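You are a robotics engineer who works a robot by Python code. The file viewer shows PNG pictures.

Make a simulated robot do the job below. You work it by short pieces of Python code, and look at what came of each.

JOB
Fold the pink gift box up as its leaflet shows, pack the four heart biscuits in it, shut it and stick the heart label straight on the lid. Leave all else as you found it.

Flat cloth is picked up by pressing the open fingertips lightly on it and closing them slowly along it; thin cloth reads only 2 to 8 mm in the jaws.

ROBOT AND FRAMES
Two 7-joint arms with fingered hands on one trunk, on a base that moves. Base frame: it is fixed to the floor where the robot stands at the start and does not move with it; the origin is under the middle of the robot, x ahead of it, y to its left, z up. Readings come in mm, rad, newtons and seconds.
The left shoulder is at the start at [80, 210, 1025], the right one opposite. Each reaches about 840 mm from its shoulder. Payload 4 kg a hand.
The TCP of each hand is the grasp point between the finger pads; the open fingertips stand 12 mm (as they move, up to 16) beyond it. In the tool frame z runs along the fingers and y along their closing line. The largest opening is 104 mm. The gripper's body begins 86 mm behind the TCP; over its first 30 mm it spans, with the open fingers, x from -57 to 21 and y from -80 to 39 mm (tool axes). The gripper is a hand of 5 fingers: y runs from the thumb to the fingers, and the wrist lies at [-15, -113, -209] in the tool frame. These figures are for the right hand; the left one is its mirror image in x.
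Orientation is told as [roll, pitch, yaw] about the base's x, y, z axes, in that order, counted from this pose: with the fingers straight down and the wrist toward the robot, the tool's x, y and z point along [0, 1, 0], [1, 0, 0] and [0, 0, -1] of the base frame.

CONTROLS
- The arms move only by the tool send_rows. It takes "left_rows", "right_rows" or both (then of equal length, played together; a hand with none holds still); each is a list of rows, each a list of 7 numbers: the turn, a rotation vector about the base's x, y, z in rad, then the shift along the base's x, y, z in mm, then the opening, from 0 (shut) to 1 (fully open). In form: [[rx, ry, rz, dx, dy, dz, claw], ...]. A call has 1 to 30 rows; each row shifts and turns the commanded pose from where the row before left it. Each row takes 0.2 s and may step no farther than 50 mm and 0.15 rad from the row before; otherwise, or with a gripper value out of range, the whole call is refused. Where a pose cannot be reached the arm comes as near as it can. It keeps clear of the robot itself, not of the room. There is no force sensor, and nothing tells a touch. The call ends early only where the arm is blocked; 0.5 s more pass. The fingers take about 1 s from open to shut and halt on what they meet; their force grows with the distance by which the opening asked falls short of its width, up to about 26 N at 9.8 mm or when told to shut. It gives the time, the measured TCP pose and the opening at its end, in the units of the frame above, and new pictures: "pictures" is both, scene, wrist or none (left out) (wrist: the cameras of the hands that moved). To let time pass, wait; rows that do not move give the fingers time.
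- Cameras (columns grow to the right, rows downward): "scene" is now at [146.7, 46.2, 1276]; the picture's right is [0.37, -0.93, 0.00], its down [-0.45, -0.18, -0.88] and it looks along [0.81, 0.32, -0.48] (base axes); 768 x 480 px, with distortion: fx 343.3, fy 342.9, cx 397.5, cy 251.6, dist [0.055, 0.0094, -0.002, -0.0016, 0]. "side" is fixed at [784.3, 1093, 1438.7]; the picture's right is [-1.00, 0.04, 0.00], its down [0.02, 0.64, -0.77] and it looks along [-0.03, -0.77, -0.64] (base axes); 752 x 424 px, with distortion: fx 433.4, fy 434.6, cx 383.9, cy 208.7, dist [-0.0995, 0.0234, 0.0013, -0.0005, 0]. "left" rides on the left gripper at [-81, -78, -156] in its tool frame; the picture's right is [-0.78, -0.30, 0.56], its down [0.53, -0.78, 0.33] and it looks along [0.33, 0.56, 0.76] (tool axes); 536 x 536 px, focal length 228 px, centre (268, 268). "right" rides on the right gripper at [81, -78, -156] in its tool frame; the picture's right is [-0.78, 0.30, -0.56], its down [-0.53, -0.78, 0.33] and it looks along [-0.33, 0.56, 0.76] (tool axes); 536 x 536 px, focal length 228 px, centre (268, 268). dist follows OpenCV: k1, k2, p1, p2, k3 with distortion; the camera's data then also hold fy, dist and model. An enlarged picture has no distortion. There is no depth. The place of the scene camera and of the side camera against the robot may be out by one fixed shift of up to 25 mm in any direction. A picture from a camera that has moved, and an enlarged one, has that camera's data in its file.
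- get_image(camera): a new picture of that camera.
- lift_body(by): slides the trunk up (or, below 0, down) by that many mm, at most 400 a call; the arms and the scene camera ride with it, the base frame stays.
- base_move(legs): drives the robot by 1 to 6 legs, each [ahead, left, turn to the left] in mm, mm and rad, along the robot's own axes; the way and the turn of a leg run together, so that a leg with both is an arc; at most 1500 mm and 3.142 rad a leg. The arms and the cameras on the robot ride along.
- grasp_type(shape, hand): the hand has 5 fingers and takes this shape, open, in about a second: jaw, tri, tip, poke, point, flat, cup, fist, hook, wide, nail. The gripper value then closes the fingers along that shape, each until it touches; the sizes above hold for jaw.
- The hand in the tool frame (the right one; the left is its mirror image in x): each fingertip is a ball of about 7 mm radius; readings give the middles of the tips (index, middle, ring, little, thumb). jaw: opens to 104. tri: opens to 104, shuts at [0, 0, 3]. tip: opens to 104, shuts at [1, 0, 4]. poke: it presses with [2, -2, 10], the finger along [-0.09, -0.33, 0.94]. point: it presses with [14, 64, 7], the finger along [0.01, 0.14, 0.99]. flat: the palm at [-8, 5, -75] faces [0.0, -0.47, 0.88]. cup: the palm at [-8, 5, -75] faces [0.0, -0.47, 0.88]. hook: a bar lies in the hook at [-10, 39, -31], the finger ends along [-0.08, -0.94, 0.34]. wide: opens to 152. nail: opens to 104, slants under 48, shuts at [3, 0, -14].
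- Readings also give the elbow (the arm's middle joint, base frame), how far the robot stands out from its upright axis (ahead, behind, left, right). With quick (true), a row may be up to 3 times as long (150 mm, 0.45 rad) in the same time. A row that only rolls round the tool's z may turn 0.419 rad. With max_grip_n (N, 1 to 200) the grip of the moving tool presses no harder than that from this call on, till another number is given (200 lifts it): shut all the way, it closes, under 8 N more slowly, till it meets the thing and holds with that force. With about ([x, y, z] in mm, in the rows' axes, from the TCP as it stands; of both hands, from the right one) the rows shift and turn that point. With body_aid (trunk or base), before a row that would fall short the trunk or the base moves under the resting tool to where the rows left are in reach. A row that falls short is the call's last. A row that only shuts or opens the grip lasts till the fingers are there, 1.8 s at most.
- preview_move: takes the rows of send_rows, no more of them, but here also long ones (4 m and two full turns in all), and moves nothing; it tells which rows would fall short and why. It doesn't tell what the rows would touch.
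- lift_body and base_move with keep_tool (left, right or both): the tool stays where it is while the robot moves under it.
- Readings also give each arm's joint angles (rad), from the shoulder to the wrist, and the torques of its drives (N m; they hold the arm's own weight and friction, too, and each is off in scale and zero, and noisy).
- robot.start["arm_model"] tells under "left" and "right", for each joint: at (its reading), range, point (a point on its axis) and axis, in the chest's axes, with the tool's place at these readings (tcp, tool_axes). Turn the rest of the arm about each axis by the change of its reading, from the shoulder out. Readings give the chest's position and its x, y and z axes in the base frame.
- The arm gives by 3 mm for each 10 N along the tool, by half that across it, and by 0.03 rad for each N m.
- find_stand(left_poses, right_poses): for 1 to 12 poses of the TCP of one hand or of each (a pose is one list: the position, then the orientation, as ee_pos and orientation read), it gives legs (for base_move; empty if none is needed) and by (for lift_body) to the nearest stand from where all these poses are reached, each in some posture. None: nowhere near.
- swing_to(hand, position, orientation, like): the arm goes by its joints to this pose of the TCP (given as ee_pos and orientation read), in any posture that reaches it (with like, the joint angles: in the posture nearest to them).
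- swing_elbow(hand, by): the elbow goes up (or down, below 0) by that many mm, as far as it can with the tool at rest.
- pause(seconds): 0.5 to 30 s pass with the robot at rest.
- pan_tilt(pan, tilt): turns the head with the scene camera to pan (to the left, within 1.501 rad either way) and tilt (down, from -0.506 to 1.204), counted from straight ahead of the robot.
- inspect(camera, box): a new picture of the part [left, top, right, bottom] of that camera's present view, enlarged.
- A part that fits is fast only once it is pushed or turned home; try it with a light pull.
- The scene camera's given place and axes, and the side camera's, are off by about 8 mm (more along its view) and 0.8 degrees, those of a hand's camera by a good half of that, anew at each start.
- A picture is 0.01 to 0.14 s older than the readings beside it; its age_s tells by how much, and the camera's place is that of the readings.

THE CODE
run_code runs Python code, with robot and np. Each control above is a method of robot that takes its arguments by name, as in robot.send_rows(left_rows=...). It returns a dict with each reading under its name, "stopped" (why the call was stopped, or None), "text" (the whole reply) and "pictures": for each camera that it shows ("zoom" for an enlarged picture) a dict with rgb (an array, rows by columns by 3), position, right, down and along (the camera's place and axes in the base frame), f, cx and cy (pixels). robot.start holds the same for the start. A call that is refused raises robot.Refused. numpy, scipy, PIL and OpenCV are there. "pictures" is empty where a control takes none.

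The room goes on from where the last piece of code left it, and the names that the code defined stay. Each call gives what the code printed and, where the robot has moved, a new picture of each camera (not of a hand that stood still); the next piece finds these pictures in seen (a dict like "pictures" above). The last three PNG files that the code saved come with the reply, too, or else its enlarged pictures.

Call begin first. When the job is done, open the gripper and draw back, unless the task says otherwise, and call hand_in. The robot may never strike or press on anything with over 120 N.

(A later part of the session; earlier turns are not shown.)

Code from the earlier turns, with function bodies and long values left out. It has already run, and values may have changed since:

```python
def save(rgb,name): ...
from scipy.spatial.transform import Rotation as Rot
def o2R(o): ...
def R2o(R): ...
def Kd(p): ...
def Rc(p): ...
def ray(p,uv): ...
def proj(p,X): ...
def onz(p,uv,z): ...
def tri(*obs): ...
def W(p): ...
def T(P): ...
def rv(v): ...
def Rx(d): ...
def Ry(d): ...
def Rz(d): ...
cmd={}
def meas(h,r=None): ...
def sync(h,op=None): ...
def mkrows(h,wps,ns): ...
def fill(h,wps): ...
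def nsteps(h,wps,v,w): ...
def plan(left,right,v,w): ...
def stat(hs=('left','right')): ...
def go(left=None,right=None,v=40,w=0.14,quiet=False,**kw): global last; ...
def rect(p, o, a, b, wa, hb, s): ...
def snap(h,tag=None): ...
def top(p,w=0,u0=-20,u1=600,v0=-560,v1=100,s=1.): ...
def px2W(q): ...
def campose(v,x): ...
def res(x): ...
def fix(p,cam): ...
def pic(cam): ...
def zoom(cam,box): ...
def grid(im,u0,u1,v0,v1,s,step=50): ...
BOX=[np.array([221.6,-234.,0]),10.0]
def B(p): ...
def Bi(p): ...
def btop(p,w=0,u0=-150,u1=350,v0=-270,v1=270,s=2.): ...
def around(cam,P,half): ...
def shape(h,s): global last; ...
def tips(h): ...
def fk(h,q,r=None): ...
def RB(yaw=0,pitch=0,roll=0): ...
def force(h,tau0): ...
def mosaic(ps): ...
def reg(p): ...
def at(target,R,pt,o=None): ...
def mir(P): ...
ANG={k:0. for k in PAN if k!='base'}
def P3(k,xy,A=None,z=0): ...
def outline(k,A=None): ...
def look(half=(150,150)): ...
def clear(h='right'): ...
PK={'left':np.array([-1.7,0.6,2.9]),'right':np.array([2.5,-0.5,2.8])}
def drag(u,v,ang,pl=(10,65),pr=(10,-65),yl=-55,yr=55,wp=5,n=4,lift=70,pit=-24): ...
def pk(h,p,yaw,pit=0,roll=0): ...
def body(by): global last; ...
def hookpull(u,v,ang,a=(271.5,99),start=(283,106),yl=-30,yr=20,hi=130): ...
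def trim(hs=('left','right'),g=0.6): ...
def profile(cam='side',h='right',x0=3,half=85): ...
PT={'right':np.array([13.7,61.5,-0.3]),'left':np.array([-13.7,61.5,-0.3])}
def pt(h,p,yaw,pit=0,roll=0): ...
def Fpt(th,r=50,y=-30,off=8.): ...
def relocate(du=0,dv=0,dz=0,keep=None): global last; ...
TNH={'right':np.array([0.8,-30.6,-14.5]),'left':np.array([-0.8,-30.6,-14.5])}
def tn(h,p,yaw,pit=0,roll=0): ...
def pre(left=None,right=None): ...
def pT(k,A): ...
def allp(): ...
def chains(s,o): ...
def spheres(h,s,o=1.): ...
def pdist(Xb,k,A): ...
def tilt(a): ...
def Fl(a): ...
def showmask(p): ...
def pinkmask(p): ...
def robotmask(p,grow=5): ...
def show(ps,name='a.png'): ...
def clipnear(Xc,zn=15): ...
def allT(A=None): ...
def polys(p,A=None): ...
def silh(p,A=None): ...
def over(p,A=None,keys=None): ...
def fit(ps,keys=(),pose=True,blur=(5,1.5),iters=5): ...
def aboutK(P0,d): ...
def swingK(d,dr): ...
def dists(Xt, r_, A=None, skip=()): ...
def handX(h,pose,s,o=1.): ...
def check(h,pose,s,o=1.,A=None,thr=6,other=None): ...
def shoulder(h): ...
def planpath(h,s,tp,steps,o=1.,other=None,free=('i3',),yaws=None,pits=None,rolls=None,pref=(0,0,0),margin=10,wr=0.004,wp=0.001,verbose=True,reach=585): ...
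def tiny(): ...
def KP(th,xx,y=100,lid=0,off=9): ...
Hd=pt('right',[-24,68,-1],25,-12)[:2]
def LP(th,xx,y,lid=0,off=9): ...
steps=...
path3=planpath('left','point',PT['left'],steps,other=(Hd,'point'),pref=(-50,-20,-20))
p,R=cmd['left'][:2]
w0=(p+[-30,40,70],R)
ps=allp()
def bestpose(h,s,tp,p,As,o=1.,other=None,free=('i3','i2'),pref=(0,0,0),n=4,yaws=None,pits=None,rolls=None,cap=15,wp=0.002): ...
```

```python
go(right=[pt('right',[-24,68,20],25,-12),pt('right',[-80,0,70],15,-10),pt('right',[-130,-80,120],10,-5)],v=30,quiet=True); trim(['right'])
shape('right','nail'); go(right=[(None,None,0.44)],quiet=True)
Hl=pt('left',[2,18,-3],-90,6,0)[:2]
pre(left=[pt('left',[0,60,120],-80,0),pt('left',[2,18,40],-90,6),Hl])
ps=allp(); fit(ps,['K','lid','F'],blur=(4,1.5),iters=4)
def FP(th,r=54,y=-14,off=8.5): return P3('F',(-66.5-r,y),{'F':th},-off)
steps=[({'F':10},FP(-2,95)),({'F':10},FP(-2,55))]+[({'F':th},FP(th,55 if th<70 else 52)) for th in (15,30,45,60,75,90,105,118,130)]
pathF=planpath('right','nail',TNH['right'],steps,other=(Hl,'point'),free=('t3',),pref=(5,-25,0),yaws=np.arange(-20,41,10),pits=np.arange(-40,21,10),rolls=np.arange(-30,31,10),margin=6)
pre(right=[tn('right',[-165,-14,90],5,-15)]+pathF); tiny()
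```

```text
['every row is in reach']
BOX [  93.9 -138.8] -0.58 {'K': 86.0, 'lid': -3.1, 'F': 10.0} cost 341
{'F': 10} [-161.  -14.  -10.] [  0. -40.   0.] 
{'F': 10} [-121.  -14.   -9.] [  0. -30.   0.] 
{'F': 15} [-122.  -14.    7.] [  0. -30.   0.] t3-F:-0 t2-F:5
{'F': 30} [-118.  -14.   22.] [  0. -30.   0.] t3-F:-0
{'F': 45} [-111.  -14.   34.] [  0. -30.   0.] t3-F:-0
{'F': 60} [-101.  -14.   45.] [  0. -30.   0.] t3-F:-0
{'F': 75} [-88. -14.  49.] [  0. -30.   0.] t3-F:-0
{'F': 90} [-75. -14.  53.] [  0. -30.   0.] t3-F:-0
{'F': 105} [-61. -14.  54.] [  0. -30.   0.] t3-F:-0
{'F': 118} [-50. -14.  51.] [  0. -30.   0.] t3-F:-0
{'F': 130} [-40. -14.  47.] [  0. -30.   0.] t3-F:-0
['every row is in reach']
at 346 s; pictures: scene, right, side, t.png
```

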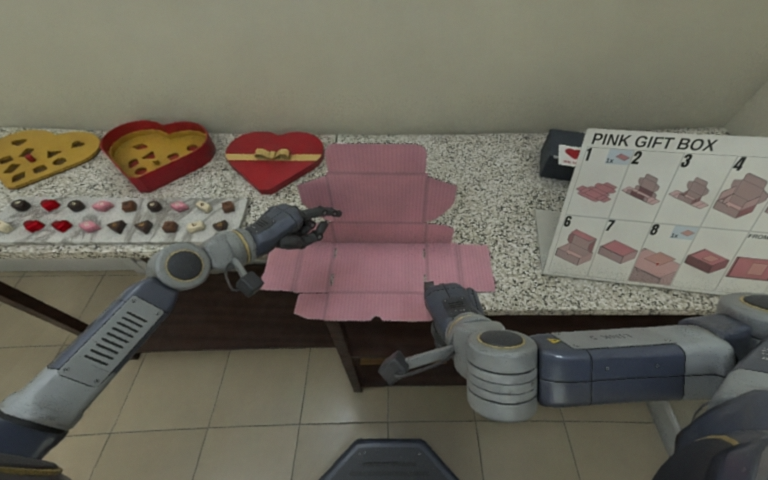

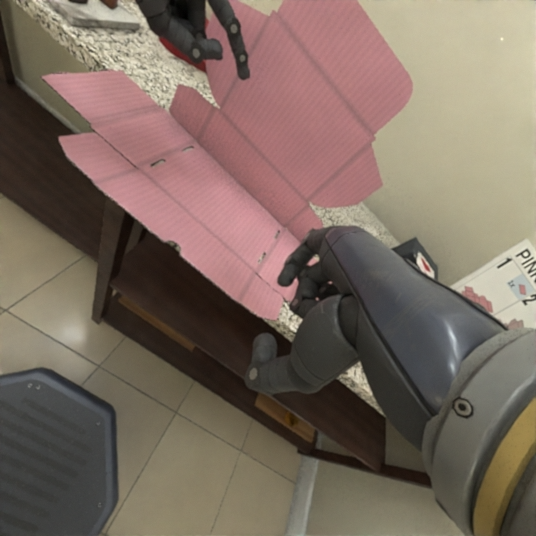

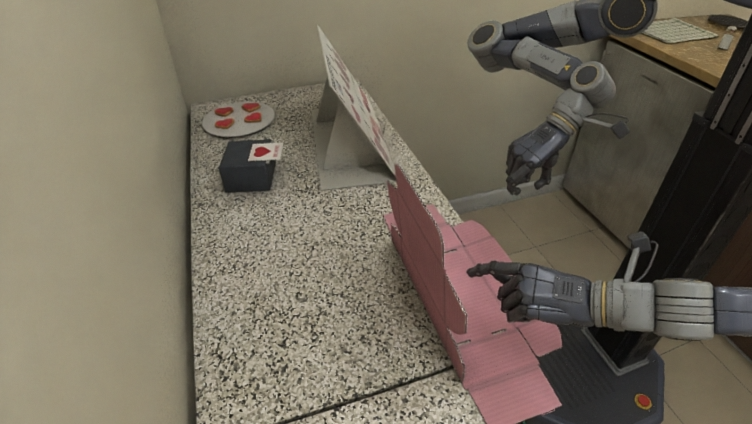

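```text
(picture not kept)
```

```python
go(left=[pt('left',[0,60,120],-80,0),pt('left',[2,18,40],-90,6)],right=[tn('right',[-165,-14,90],5,-15),tn('right',FP(-2,95),0,-32)],quiet=True); trim()
go(left=[Hl],right=[pathF[1]],v=10); print(Bi(tips('left')[0]))
go(right=pathF[2:6],v=8); print(Bi(tips('left')[0]),Bi(tips('right')[4]))
ANG.update(F=55); ps=allp(); fit(ps,['F','bz','bry'],blur=(6,2),iters=3); show(ps)
```

```text
left pos [110.1 -60.7  12.1] err [-0.7 -0.2  9. ] rot err [-2.3 -0.1 -0.3] gap 0.0 q [0.5, 1.1, -1.53, 0.96, 1.72, -1.11, -1.28] elb [-125.8  195.6  291.3]
right pos [   5.5 -152.6   -5.2] err [-0.9  0.2  1.1] rot err [ 0.1 -0.4  0.2] gap 46.1 q [0.3, 0.74, -2.13, 1.56, -0.5, -1.54, 1.96] elb [-154.6 -447.1  213.8]
[-0.  15.8  8.3]
right pos [  25.1 -153.9   46.1] err [-1.1 -0.9 -1.4] rot err [-0.  -0.1  0.2] gap 45.5 q [0.33, 0.82, -2.04, 1.7, -0.42, -1.56, 1.83] elb [-142.  -458.4  228.6]
[ 3.  12.8  7.3] [-101.7  -14.3   44.2]
BOX [  96.9 -142.5] 0.18 {'F': 56.8, 'bz': -0.1, 'bry': -0.3} cost 421
at 354 s; pictures: scene, right, left, side, a.png
```

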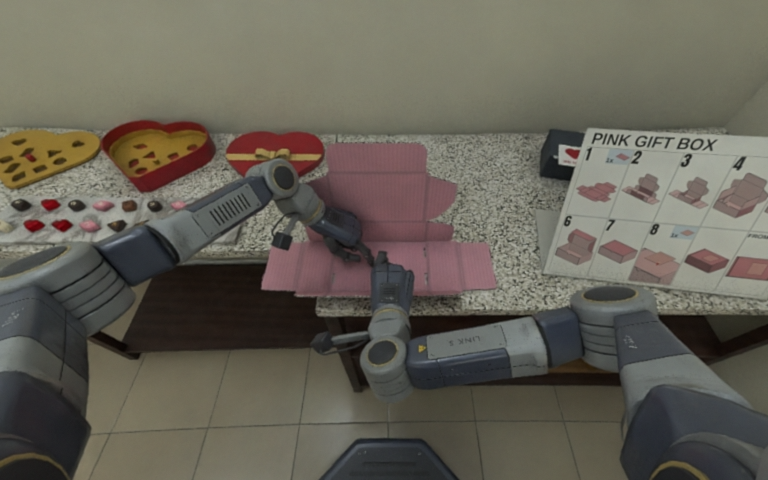

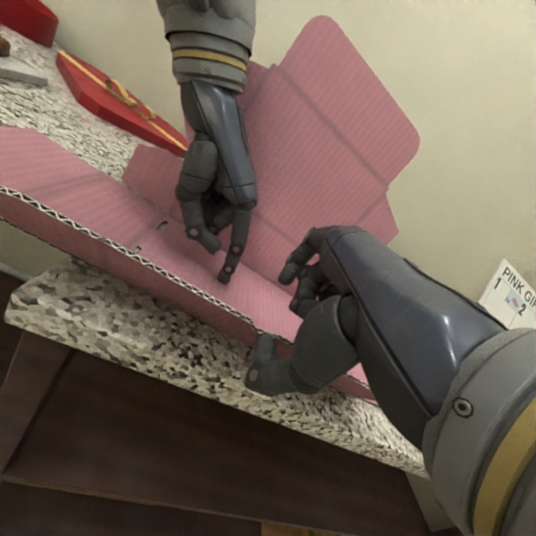

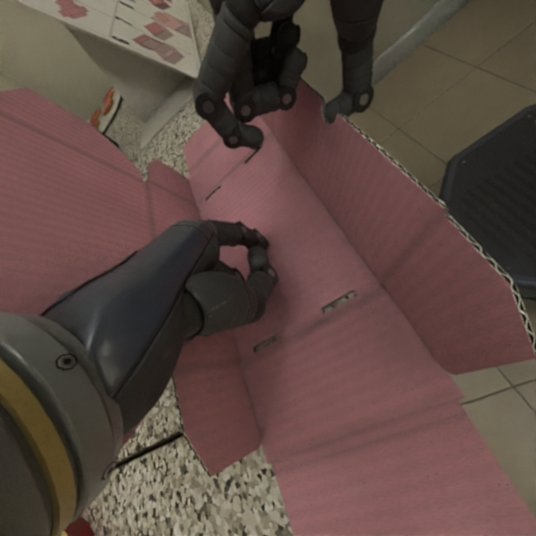

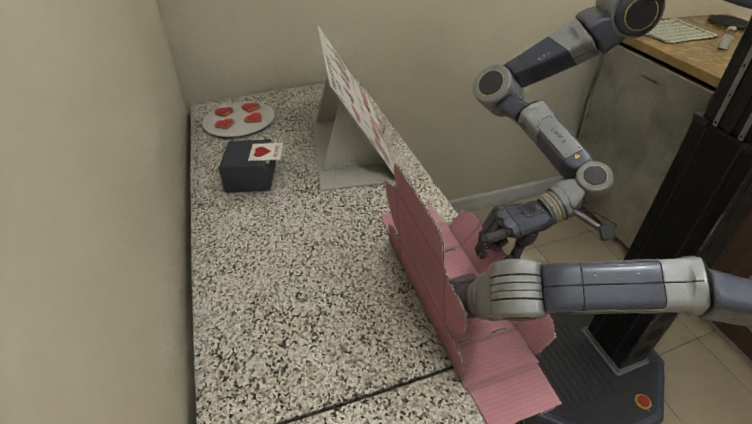

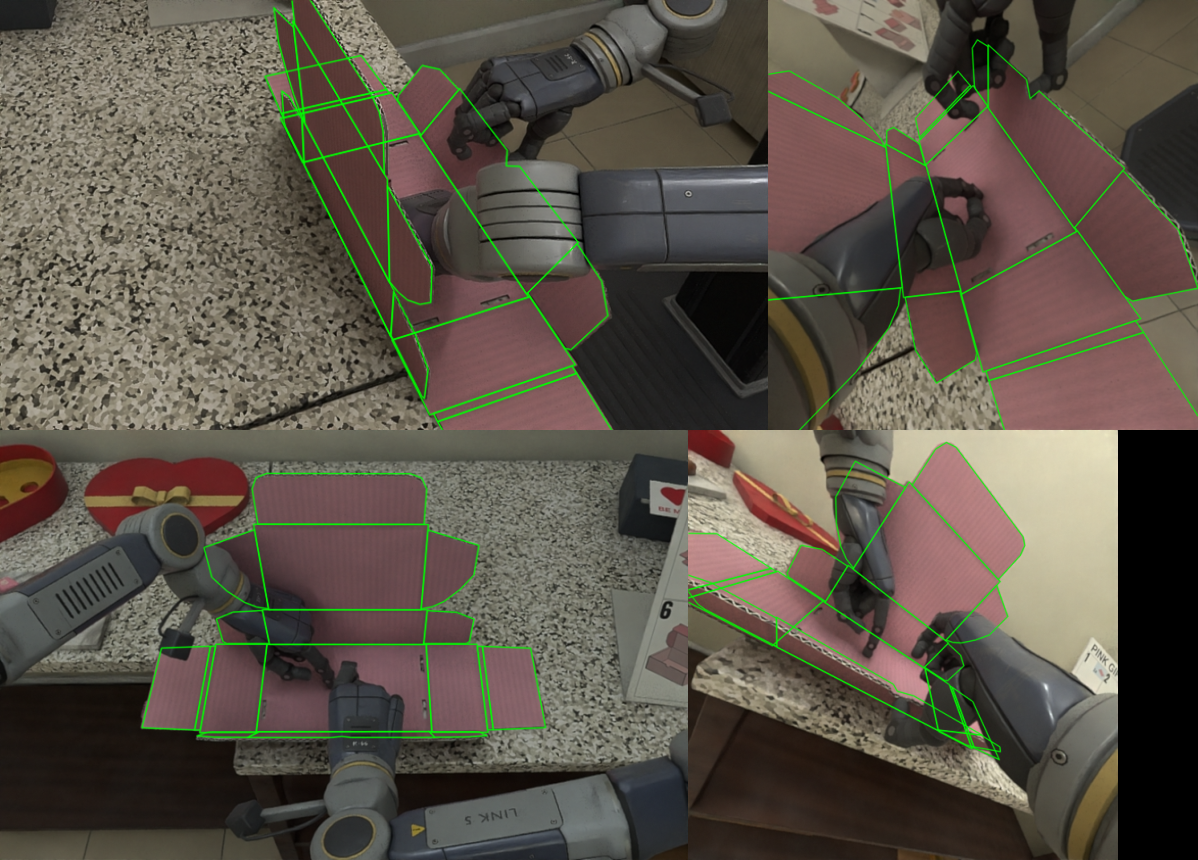

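```python
ANG.update(bz=0,bry=0)
PF=lambda th: tn('right',FP(th,50,-16),0,-28)
go(right=[PF(t_) for t_ in (70,85,100,112,122,128)],v=8); print(Bi(tips('left')[0]),Bi(tips('right')[4]))
ANG.update(F=125); fit(allp(),['F'],blur=(4,2),iters=3)
go(right=[PF(t_) for t_ in (115,100,85,70)],v=12,quiet=True)
ANG.update(F=85); ps=allp(); fit(ps,['F'],blur=(6,2),iters=4); show(ps)
```

```text
right pos [  85.8 -159.8   50.2] err [-2.6 -0.5  2.6] rot err [ 0.1 -0.1  0.2] gap 45.5 q [0.34, 0.92, -1.94, 1.59, -0.29, -1.36, 1.79] elb [-127.3 -470.4  252. ]
[ 2.2 17.9  7.8] [-44.2 -16.7  48.6]
BOX [  95.7 -141.2] 0.01 {'F': 128.4} cost 393
BOX [  96.4 -141.7] 0.14 {'F': 83.9} cost 315
at 358 s; pictures: scene, right, side, a.png
```

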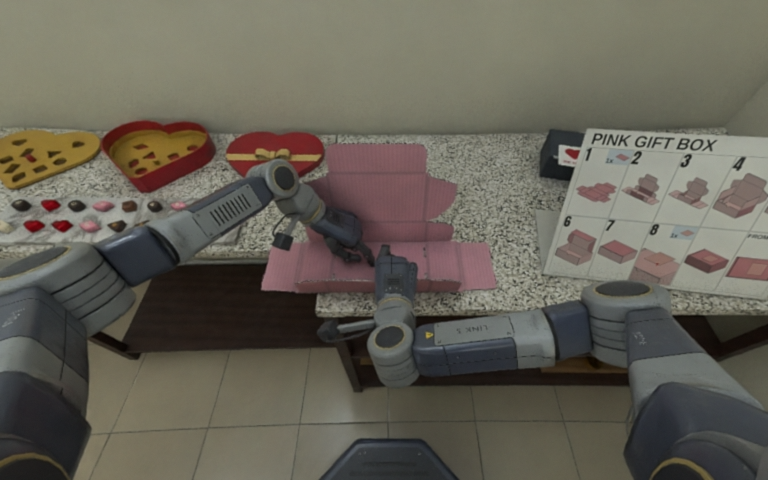

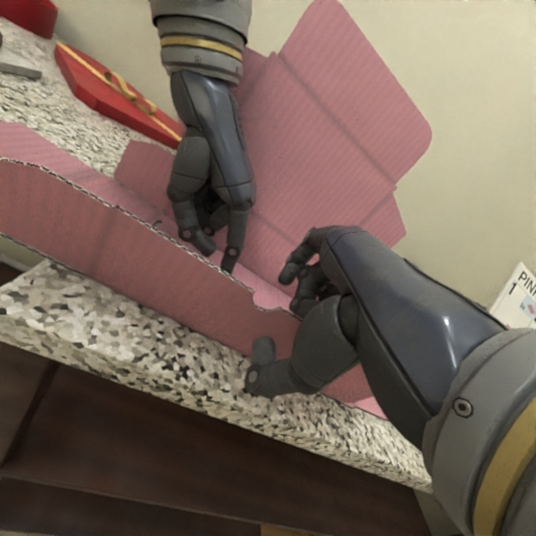

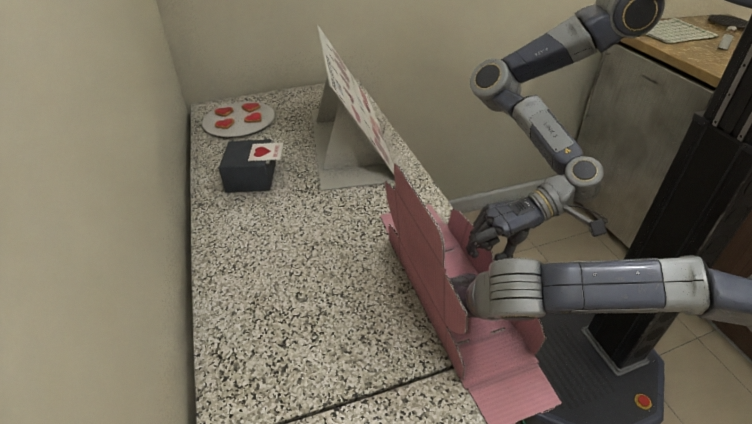

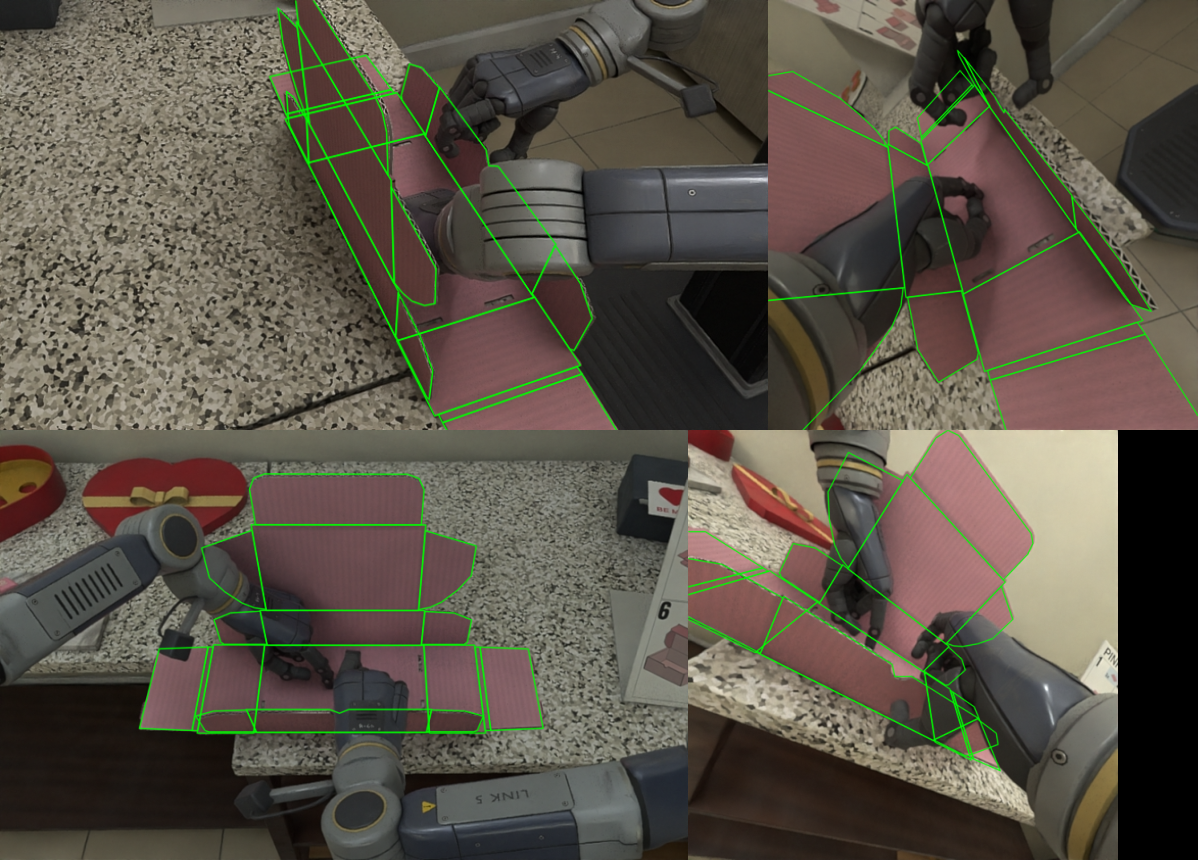

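```python
print(check('left',(meas('left')),'point',A={'F':134},thr=10))
go(right=[PF(t_) for t_ in (85,100,112,122,132.5)],v=8); print(Bi(tips('right')[4]))
last=robot.pause(seconds=1)
go(right=[PF(t_) for t_ in (115,100,85,70)],v=12,quiet=True)
ANG.update(F=88); ps=allp(); fit(ps,['F','K','lid'],blur=(4,1.5),iters=4); tiny()
```

```text
i3-base:-1 l1-K:5 l2-K:6 l3-K:9 l0-lid:4 l1-lid:5 palm-lid:6 wrist-fL:8 cuff-fL:9 i3-table:1
right pos [  88.  -159.3   47.3] err [-3.3 -0.8  1.7] rot err [-0.1 -0.   0.2] gap 45.8 q [0.34, 0.91, -1.93, 1.58, -0.3, -1.35, 1.78] elb [-129.8 -467.7  249.1]
[-42.  -17.1  45.9]
BOX [  97.3 -141.1] 0.24 {'F': 94.1, 'K': 86.2, 'lid': -2.4} cost 503
at 364 s; pictures: scene, side, t.png
```

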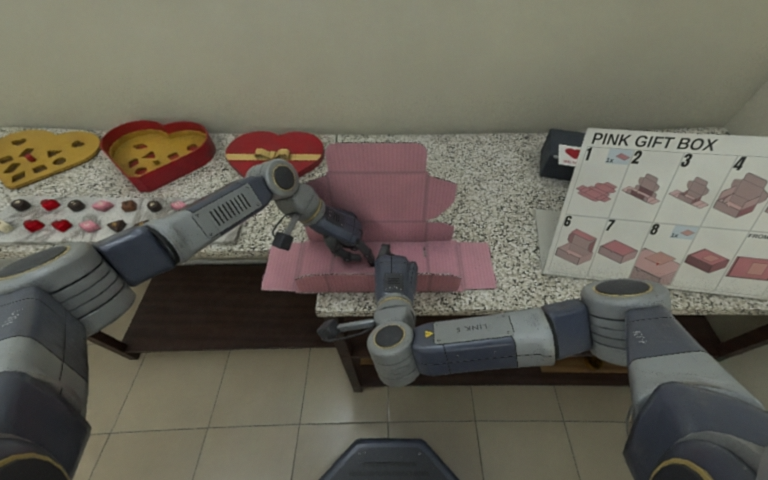

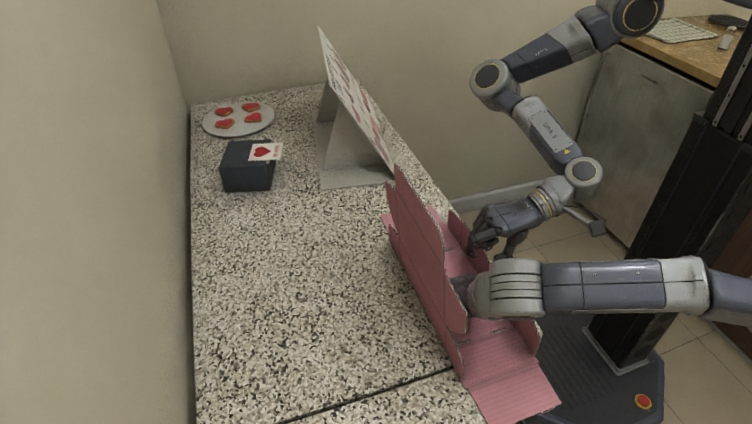

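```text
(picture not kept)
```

```python
IN={'right':np.array([1,29.7,-14.]),'left':np.array([-1,29.7,-14.])}
def FI(th,r=60,y=-28,off=8.5): return P3('F',(-66.5-r,y),{'F':th},off)
PI=lambda p: at(B(p),RB(0,15),IN['right'])
for th in (94,72): print(check('right',PI(FI(th)),'nail',A={'F':th},other=(Hl,'point')))
ws=[tn('right',[-100,-22,95],0,-10),PI(FI(94)+[10,0,35]),PI(FI(94)+[10,0,0])]
for w_ in ws: print(check('right',w_,'nail',other=(Hl,'point')))
pre(right=ws+[PI(FI(72))])
go(right=ws[:2],v=20,quiet=True); trim(['right']); go(right=ws[2:]+[PI(FI(t_)) for t_ in (90,80,72)],v=8); print(Bi(tips('right')[0]),FI(72))
go(right=[PI(FI(85)),PI(FI(98)),PI(FI(98)+[0,0,40])],v=12,quiet=True)
ANG.update(F=88); ps=allp(); fit(ps,['F'],blur=(4,1.5),iters=4); show(ps)
```

```text
i3-F:0 m2-F:1
i3-F:0 m2-F:5


m2-F:4
['every row is in reach']
right pos [ -11.3 -169.3   54.1] err [ 0.5  1.3 -1.2] rot err [ 0.  -0.1  0. ] gap 46.5 q [0.38, 0.94, -1.57, 1.71, 0.57, -1.54, 1.29] elb [-131.4 -477.5  252.5]
[-76.9 -25.8  60. ] [-77.  -28.   61.1]
BOX [  96.9 -140.8] 0.28 {'F': 83.5} cost 294
at 371 s; pictures: scene, right, left, side, a.png
```

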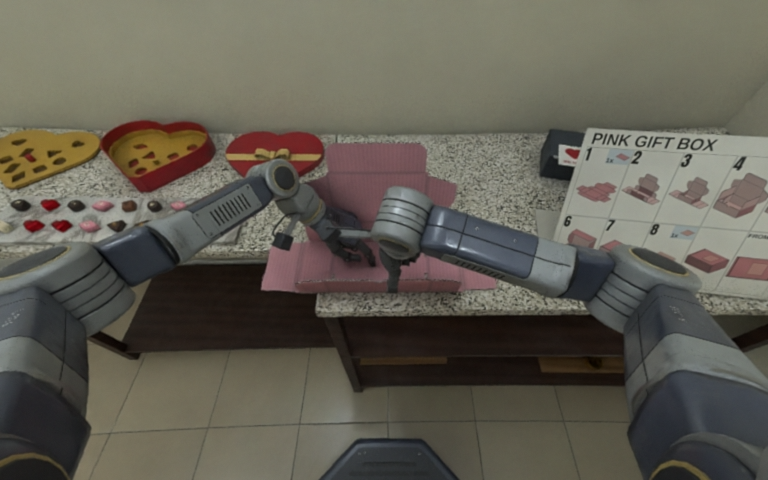

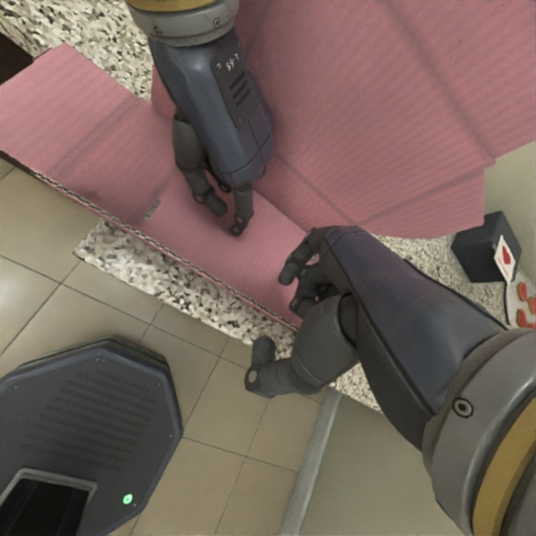

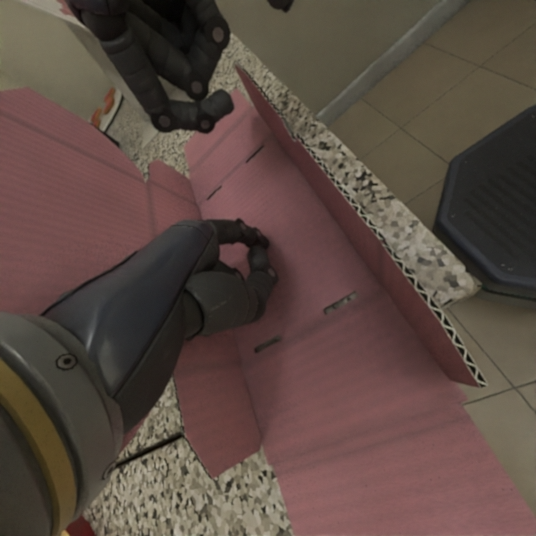

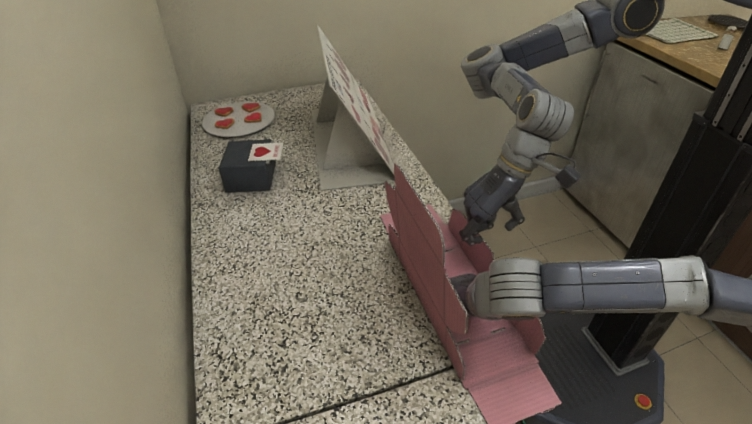

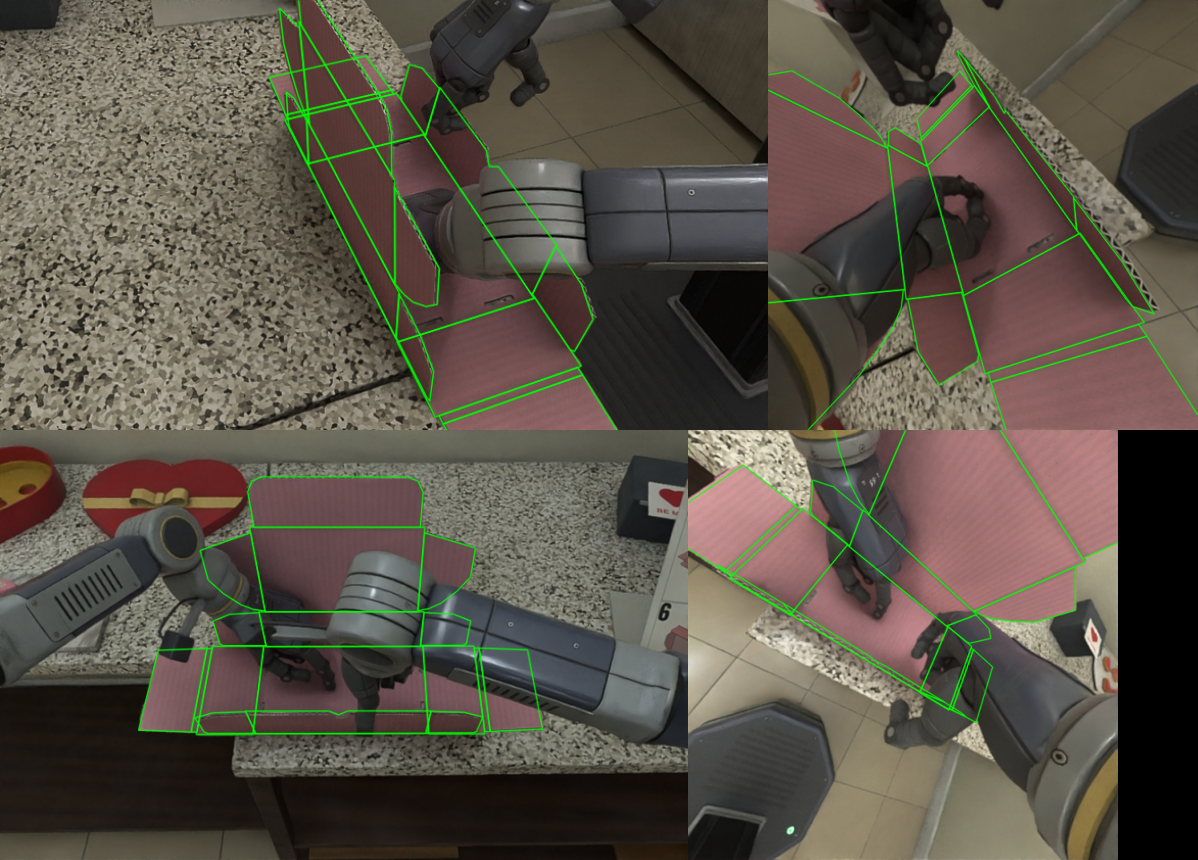

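```python
go(right=[tn('right',[-100,-22,95],0,-10),PF(70)],v=20,quiet=True); trim(['right'])
go(right=[PF(t_) for t_ in (85,100,112,122)],v=8,quiet=True)
last=robot.pause(seconds=1)
go(right=[PF(t_) for t_ in (100,85,70)],v=12,quiet=True)
ANG.update(F=87); ps=allp(); fit(ps,['F'],blur=(4,1.5),iters=4); tiny()
```

```text
BOX [  96.9 -141.8] 0.31 {'F': 95.8} cost 497
at 377 s; pictures: scene, right, left, side, t.png
```

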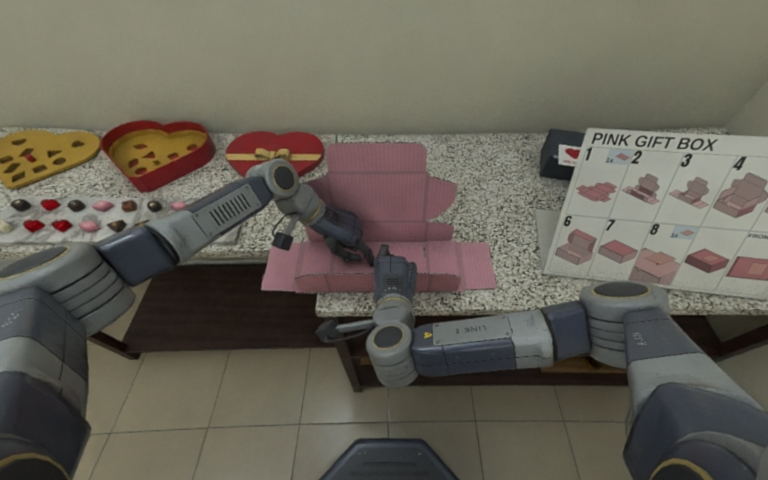

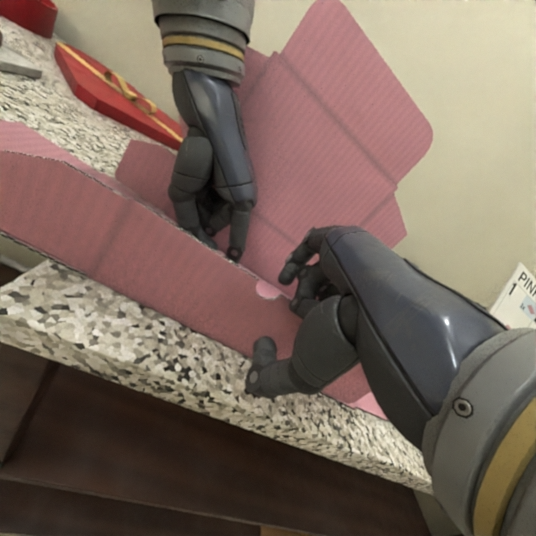

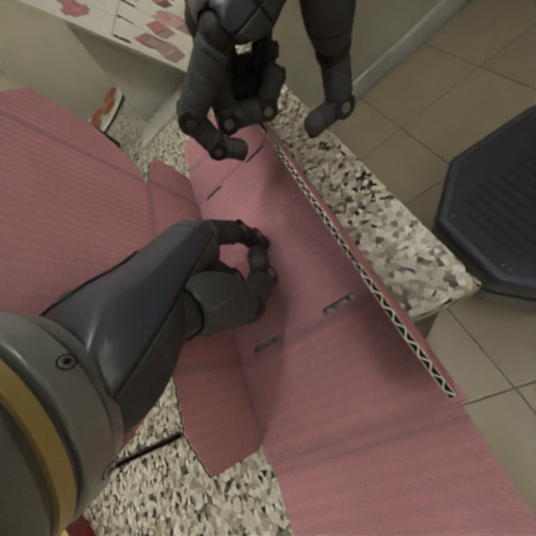

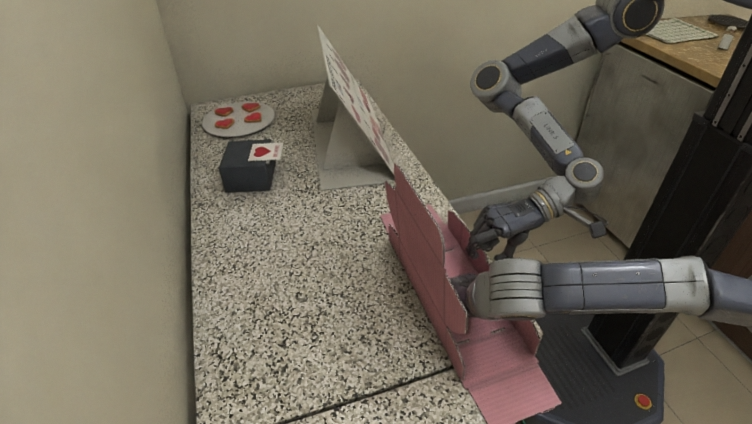

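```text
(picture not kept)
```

```python
go(right=[tn('right',[-100,-22,95],0,-10),PI(FI(96)+[10,0,35])],v=20,quiet=True); trim(['right'])
go(right=[PI(FI(96)+[10,0,0]),PI(FI(94)),PI(FI(87))],v=6,quiet=True)
go(right=[PI(FI(100)),PI(FI(100)+[0,0,45]),tn('right',[-130,-60,130],0,0)],v=15,quiet=True)
ANG.update(F=88); ps=allp(); fit(ps,['F','K','lid'],blur=(4,1.5),iters=4)
# ear planning: holder = open jaw pressed on the floor
JW=lambda o: np.array([6,7.5+52*o,3.5])
def jw(h,p,yaw,pit=0,roll=0,o=0.8): return at(B(p),RB(yaw,pit,roll),[0,0,3],o)
Hj=jw('left',[-14,18,3],-90,0,0,0.8); print(check('left',Hj[:2],'jaw',0.8,A={'eFR':135,'eKR':135},thr=10))
def EP(k,th,r=42,z=32,off=8.5):
    s=1 if k[2]=='L' else -1; xx=(-66.5-z) if k[1]=='F' else (67+z)
    return P3(k,(xx,s*(105+r)),{k:th},-off)
for k in ('eFR','eKR'):
  for s,tp in (('point',PT['right']),('poke',PK['right'])):
    steps=[({k:0},EP(k,0,45,48,30))]+[({k:th},EP(k,th,45,48)) for th in (0,20,40,60,80,100,118,135)]
    print(k,s); pth=planpath('right',s,tp,steps,other=(Hj[:2],'jaw',0.8),pref=(70,0,0),yaws=np.arange(0,136,15),pits=np.arange(-45,46,15),rolls=np.arange(-45,61,15),margin=8)
tiny()
```

```text
BOX [  96.7 -140.6] 0.21 {'F': 89.6, 'K': 86.3, 'lid': -2.8} cost 296
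i3-base:-7 m3-base:-7 t3-base:-7 m3-table:-5 i3-table:-4 t3-table:-4
eFR point
{'eFR': 0} [ -97. -150.   49.] [ 75. -30. -30.] 
{'eFR': 0} [ -75. -150.   49.] [ 75. -30. -30.] i3-eFR:0
{'eFR': 20} [ -59. -150.   49.] [ 75. -30. -30.] i3-eFR:0
{'eFR': 40} [ -44. -145.   50.] [ 75. -30. -15.] i3-eFR:0
{'eFR': 60} [ -32. -135.   50.] [ 60. -30.   0.] i3-eFR:0
{'eFR': 80} [ -24. -121.   50.] [ 60. -30.  15.] i3-eFR:0
{'eFR': 100} [ -21. -106.   50.] [ 60. -30.  15.] i3-eFR:0
{'eFR': 118} [-23. -91.  50.] [ 60. -15.  30.] i3-eFR:0
{'eFR': 135} [-29. -79.  50.] [ 60. -15.  30.] i3-eFR:0
eFR poke
{'eFR': 0} [ -97. -150.   49.] [ 90. -30. -30.] 
{'eFR': 0} [ -75. -150.   49.] [ 90. -30. -30.] i3-eFR:0
{'eFR': 20} [ -59. -150.   49.] [ 90. -45. -30.] i3-eFR:0
{'eFR': 40} [ -44. -145.   50.] [ 90. -45. -30.] i3-eFR:0
{'eFR': 60} [ -32. -135.   50.] [ 75. -45. -15.] i3-eFR:0 i2-eFR:4
{'eFR': 80} [ -24. -121.   50.] [ 45. -45.  30.] i3-eFR:0 i2-eFR:5
{'eFR': 100} [ -21. -106.   50.] [ 30. -30.  45.] i3-eFR:0
{'eFR': 118} [-23. -91.  50.] [ 30. -30.  45.] i3-eFR:0
{'eFR': 135} [-29. -79.  50.] [ 30. -30.  45.] i3-eFR:0
eKR point
{'eKR': 0} [ 100. -150.   47.] [45. 30. 15.] 
{'eKR': 0} [  79. -150.   49.] [45. 30. 15.] i3-eKR:0 i2-eKR:6
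{'eKR': 20} [  63. -150.   50.] [45. 30. 30.] i3-eKR:0
{'eKR': 40} [  48. -145.   51.] [45. 15. 30.] i3-eKR:0
{'eKR': 60} [  35. -135.   52.] [45.  0. 30.] i3-eKR:0
{'eKR': 80} [  27. -121.   52.] [ 45. -15.  30.] i3-eKR:0
{'eKR': 100} [  24. -106.   52.] [ 45. -30.  15.] i3-eKR:0
{'eKR': 118} [ 26. -91.  52.] [ 45. -30.  15.] i3-eKR:0
{'eKR': 135} [ 32. -79.  52.] [ 45. -30.  15.] i3-eKR:0
eKR poke
{'eKR': 0} [ 100. -150.   47.] [30.  0. 30.] 
{'eKR': 0} [  79. -150.   49.] [30.  0. 30.] i3-eKR:0
{'eKR': 20} [  63. -150.   50.] [30.  0. 30.] i3-eKR:0
{'eKR': 40} [  48. -145.   51.] [15.  0. 30.] i3-eKR:0
{'eKR': 60} [  35. -135.   52.] [ 15. -15.  45.] i3-eKR:0
{'eKR': 80} [  27. -121.   52.] [ 15. -30.  45.] i3-eKR:0
{'eKR': 100} [  24. -106.   52.] [ 15. -45.  45.] i3-eKR:0
{'eKR': 118} [ 26. -91.  52.] [ 15. -45.  45.] i3-eKR:0
{'eKR': 135} [ 32. -79.  52.] [ 15. -45.  45.] i3-eKR:0 i2-eKR:6
at 383 s; pictures: scene, right, side, t.png
```

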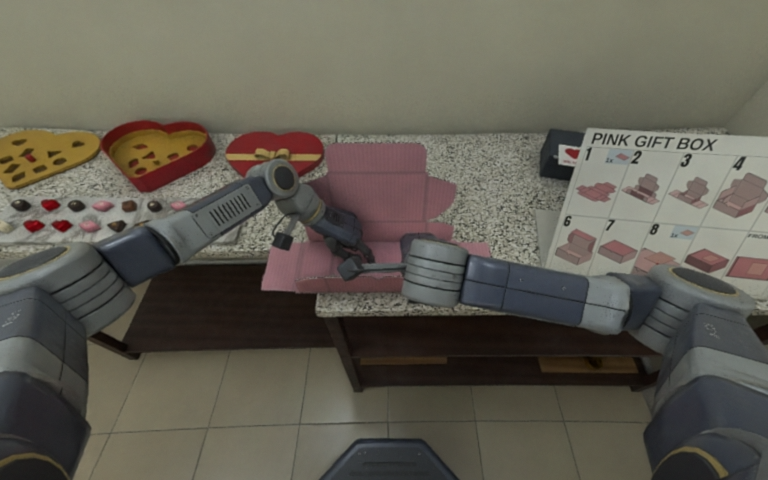

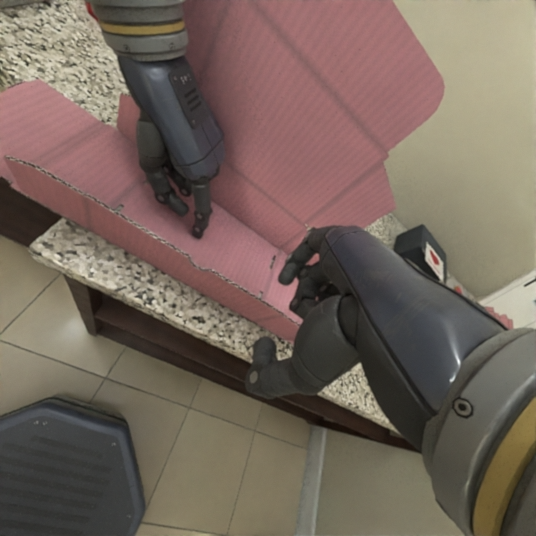

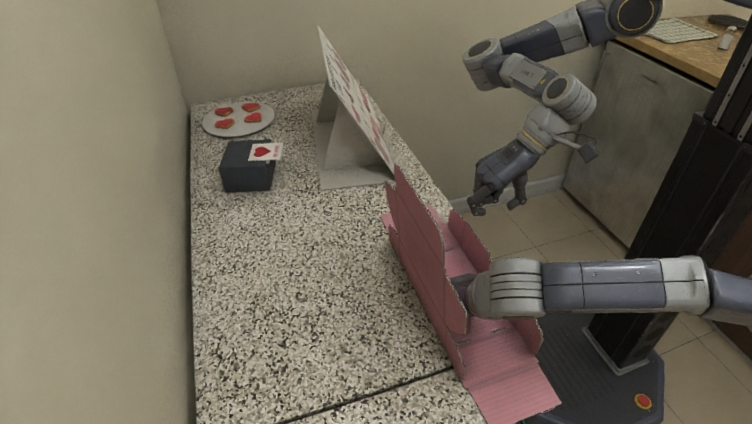

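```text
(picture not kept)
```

```python
go(left=[pt('left',[0,18,30],-90,6),pt('left',[-12,30,125],-90,0)],v=25,quiet=True); trim(['left'])
shape('left','jaw'); shape('right','point')
go(left=[jw('left',[-14,20,100],-90,0,0,0.8)],quiet=True); last=robot.pause(seconds=0.5); print(last['left_fingertips'])
ps=allp(); fit(ps,['F','K','lid'],blur=(3,1.5),iters=3)
Hj=jw('left',[-14,20,2],-90,0,0,0.8)
EPL={}
for k in ('eFR','eKR'):
    steps=[({k:0},EP(k,0,50,20,30))]+[({k:th},EP(k,th,50,20)) for th in (0,20,40,60,80,100,115,128)]
    print(k); EPL[k]=planpath('right','point',PT['right'],steps,other=(Hj[:2],'jaw',0.8),pref=(60,-10,0),yaws=np.arange(0,121,10),pits=np.arange(-40,41,10),rolls=np.arange(-40,51,10),margin=7)
tiny()
```

```text
[[-6.0, 48.5, 3.9], [10.2, 48.5, 3.8], [27.4, 48.6, 0.2], [43.3, 50.2, -15.1], [0.1, -48.3, 3.3]]
BOX [  96.7 -141.7] 0.31 {'F': 89.2, 'K': 88.2, 'lid': -5.4} cost 398
eFR
{'eFR': 0} [ -97. -155.   21.] [ 60. -30. -20.] 
{'eFR': 0} [ -75. -155.   21.] [ 60. -30. -20.] i3-eFR:0 i2-eFR:6
{'eFR': 20} [ -58. -155.   22.] [ 60. -30. -20.] i3-eFR:0
{'eFR': 40} [ -41. -149.   22.] [ 60. -30. -10.] i3-eFR:0
{'eFR': 60} [ -28. -137.   22.] [ 60. -30.   0.] i3-eFR:0
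{'eFR': 80} [ -19. -122.   22.] [ 60. -30.  10.] i3-eFR:0
{'eFR': 100} [ -16. -105.   22.] [ 60. -30.  10.] i3-eFR:0
{'eFR': 115} [-18. -92.  22.] [ 60. -20.  20.] i3-eFR:0
{'eFR': 128} [-22. -81.  22.] [ 60. -20.  20.] i3-eFR:0
eKR
{'eKR': 0} [  98. -155.   20.] [40. 10. 20.] t3-eKR:6
{'eKR': 0} [  76. -155.   21.] [40. 10. 20.] i3-eKR:0 i2-eKR:4 t3-eKR:4
{'eKR': 20} [  59. -155.   22.] [40. 10. 20.] i3-eKR:0 i2-eKR:4
{'eKR': 40} [  42. -149.   22.] [40.  0. 30.] i3-eKR:0
{'eKR': 60} [  29. -137.   23.] [ 40. -10.  30.] i3-eKR:0
{'eKR': 80} [  20. -122.   23.] [ 50. -20.  20.] i3-eKR:0
{'eKR': 100} [  17. -105.   23.] [ 50. -30.  10.] i3-eKR:0
{'eKR': 115} [ 19. -92.  23.] [ 50. -30.  10.] i3-eKR:0
{'eKR': 128} [ 23. -81.  23.] [ 50. -30.  10.] i3-eKR:0
at 389 s; pictures: scene, right, left, side, t.png
```

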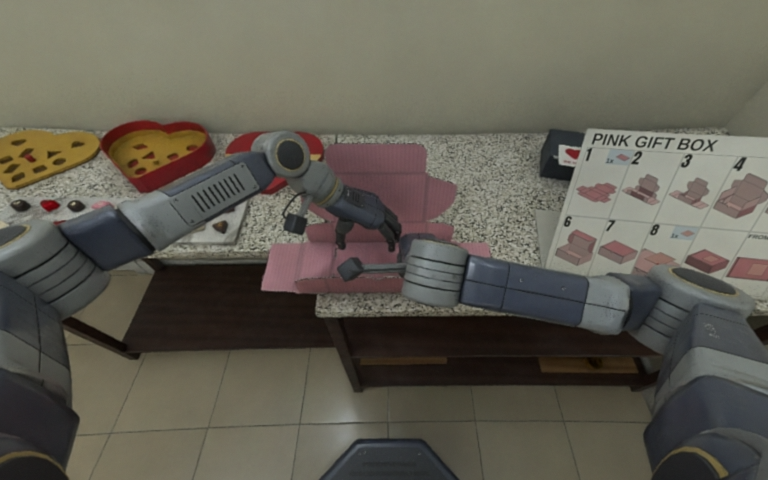

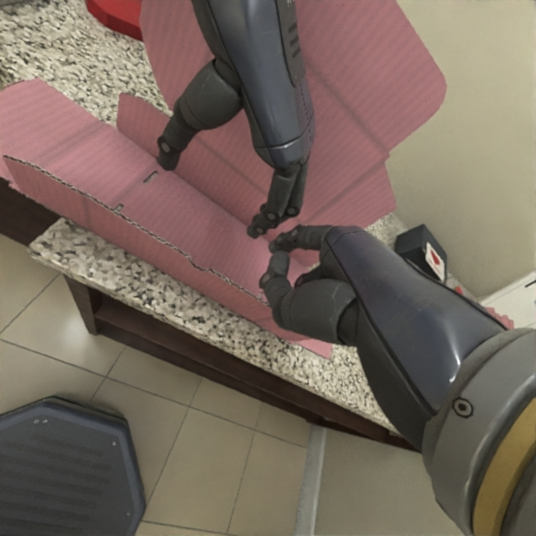

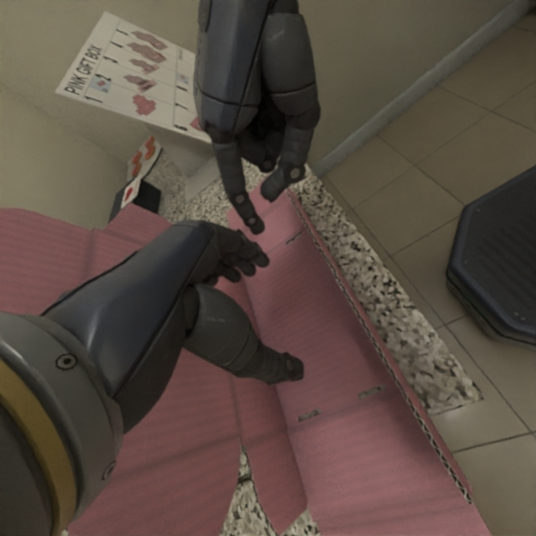

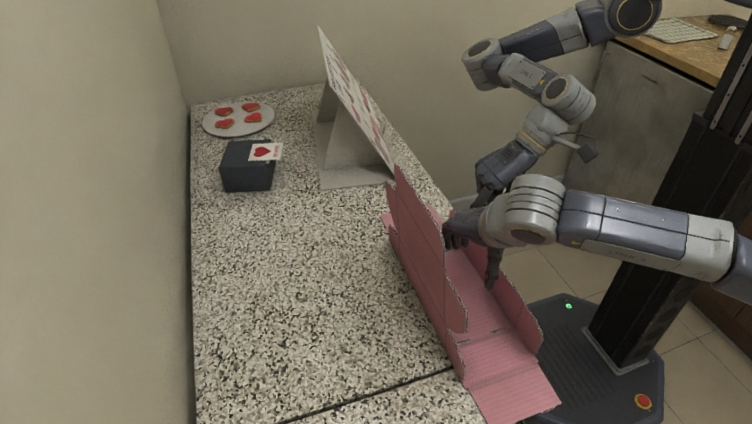

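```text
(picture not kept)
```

```python
def safe(h,wps,s=None,o=None,A=None,thr=4,useother=True):
    s=s or last[h+'_shape']; oh='left' if h=='right' else 'right'
    p,R,o0=cmd[h]; out=[]
    X2,r2,n2=handX(oh,cmd[oh][:2],last[oh+'_shape'],cmd[oh][2])
    for wi,(p2,R2,o2) in enumerate(fill(h,wps)):
        dr=Rot.from_matrix(R2@R.T).as_rotvec(); n=max(2,int(np.linalg.norm(p2-p)/8+np.linalg.norm(dr)*15)); worst={}
        for t in np.linspace(0,1,n+1)[1:]:
            X,r_,nm=handX(h,(p+(p2-p)*t,rv(dr*t)@R),s,o0+(o2-o0)*t); D=dists(X,r_,A)
            if useother: D['OTHER']=(np.linalg.norm(X[:,None]-X2[None],axis=2)-r_[:,None]-r2[None]).min(1)-8
            for k,d in D.items():
                i=d.argmin()
                if d[i]<thr and d[i]<worst.get(k,(99,))[0]: worst[k]=(d[i],nm[i])
        if worst: out.append('%d:'%wi+' '.join('%s-%s:%.0f'%(v[1],k,v[0]) for k,v in worst.items()))
        p,R,o0=p2,R2,o2
    print('safe',h,out); return not out
def sh(w,d): return (w[0]+Rz(BOX[1])@np.array(d,float),w[1])
go(right=[pt('right',[-40,-150,160],30,0)],quiet=True)
go(left=[jw('left',[-14,20,25],-90,0,0,0.8)],quiet=True); trim(['left']); go(left=[Hj],v=8); print(last['left_fingertips'])
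e=EPL['eKR']; ws=[sh(e[0],[-110,-50,130]),sh(e[0],[-20,-50,60]),sh(e[0],[0,-45,5]),e[0]]
safe('right',ws); pre(right=ws+e[1:]); tiny()
```

```text
left pos [  81.6 -124.1   12.5] err [-0.9 -2.4  7.5] rot err [-0.5 -0.5 -0. ] gap 83.2 q [0.48, 1.04, -1.55, 1.1, 1.69, -1.0, -1.15] elb [-128.6  189.5  276.5]
[[-6.0, 48.5, 3.9], [9.8, 46.2, 3.0], [27.4, 48.6, 0.2], [43.3, 50.2, -15.1], [0.2, -50.9, 2.5]]
safe right ['2:wrist-LEAFLET:-18', '3:wrist-LEAFLET:-14']
['every row is in reach']
at 394 s; pictures: scene, right, left, side, t.png
```

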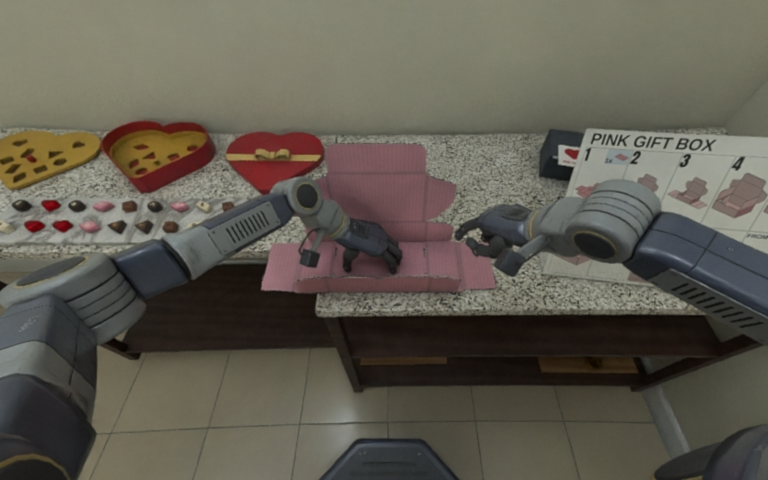

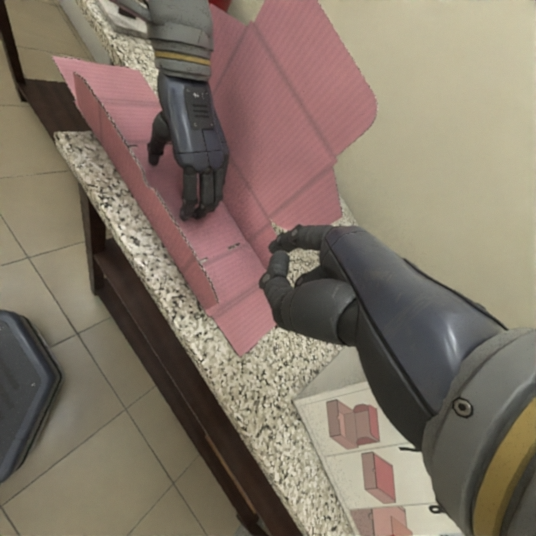

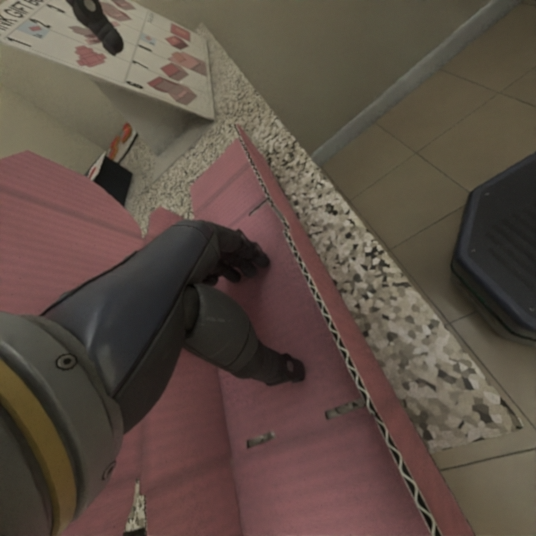

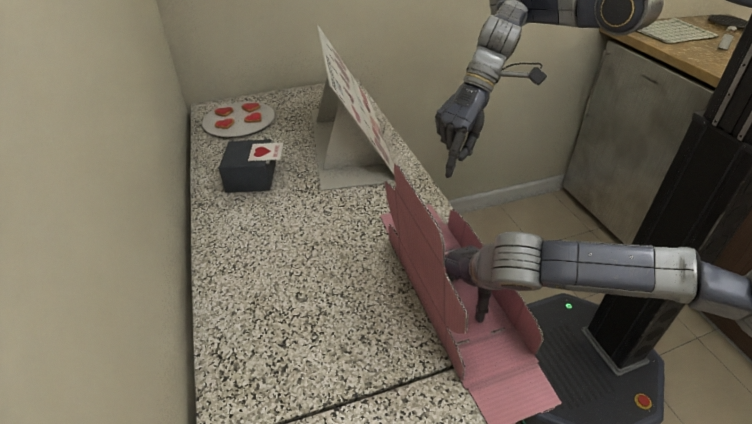

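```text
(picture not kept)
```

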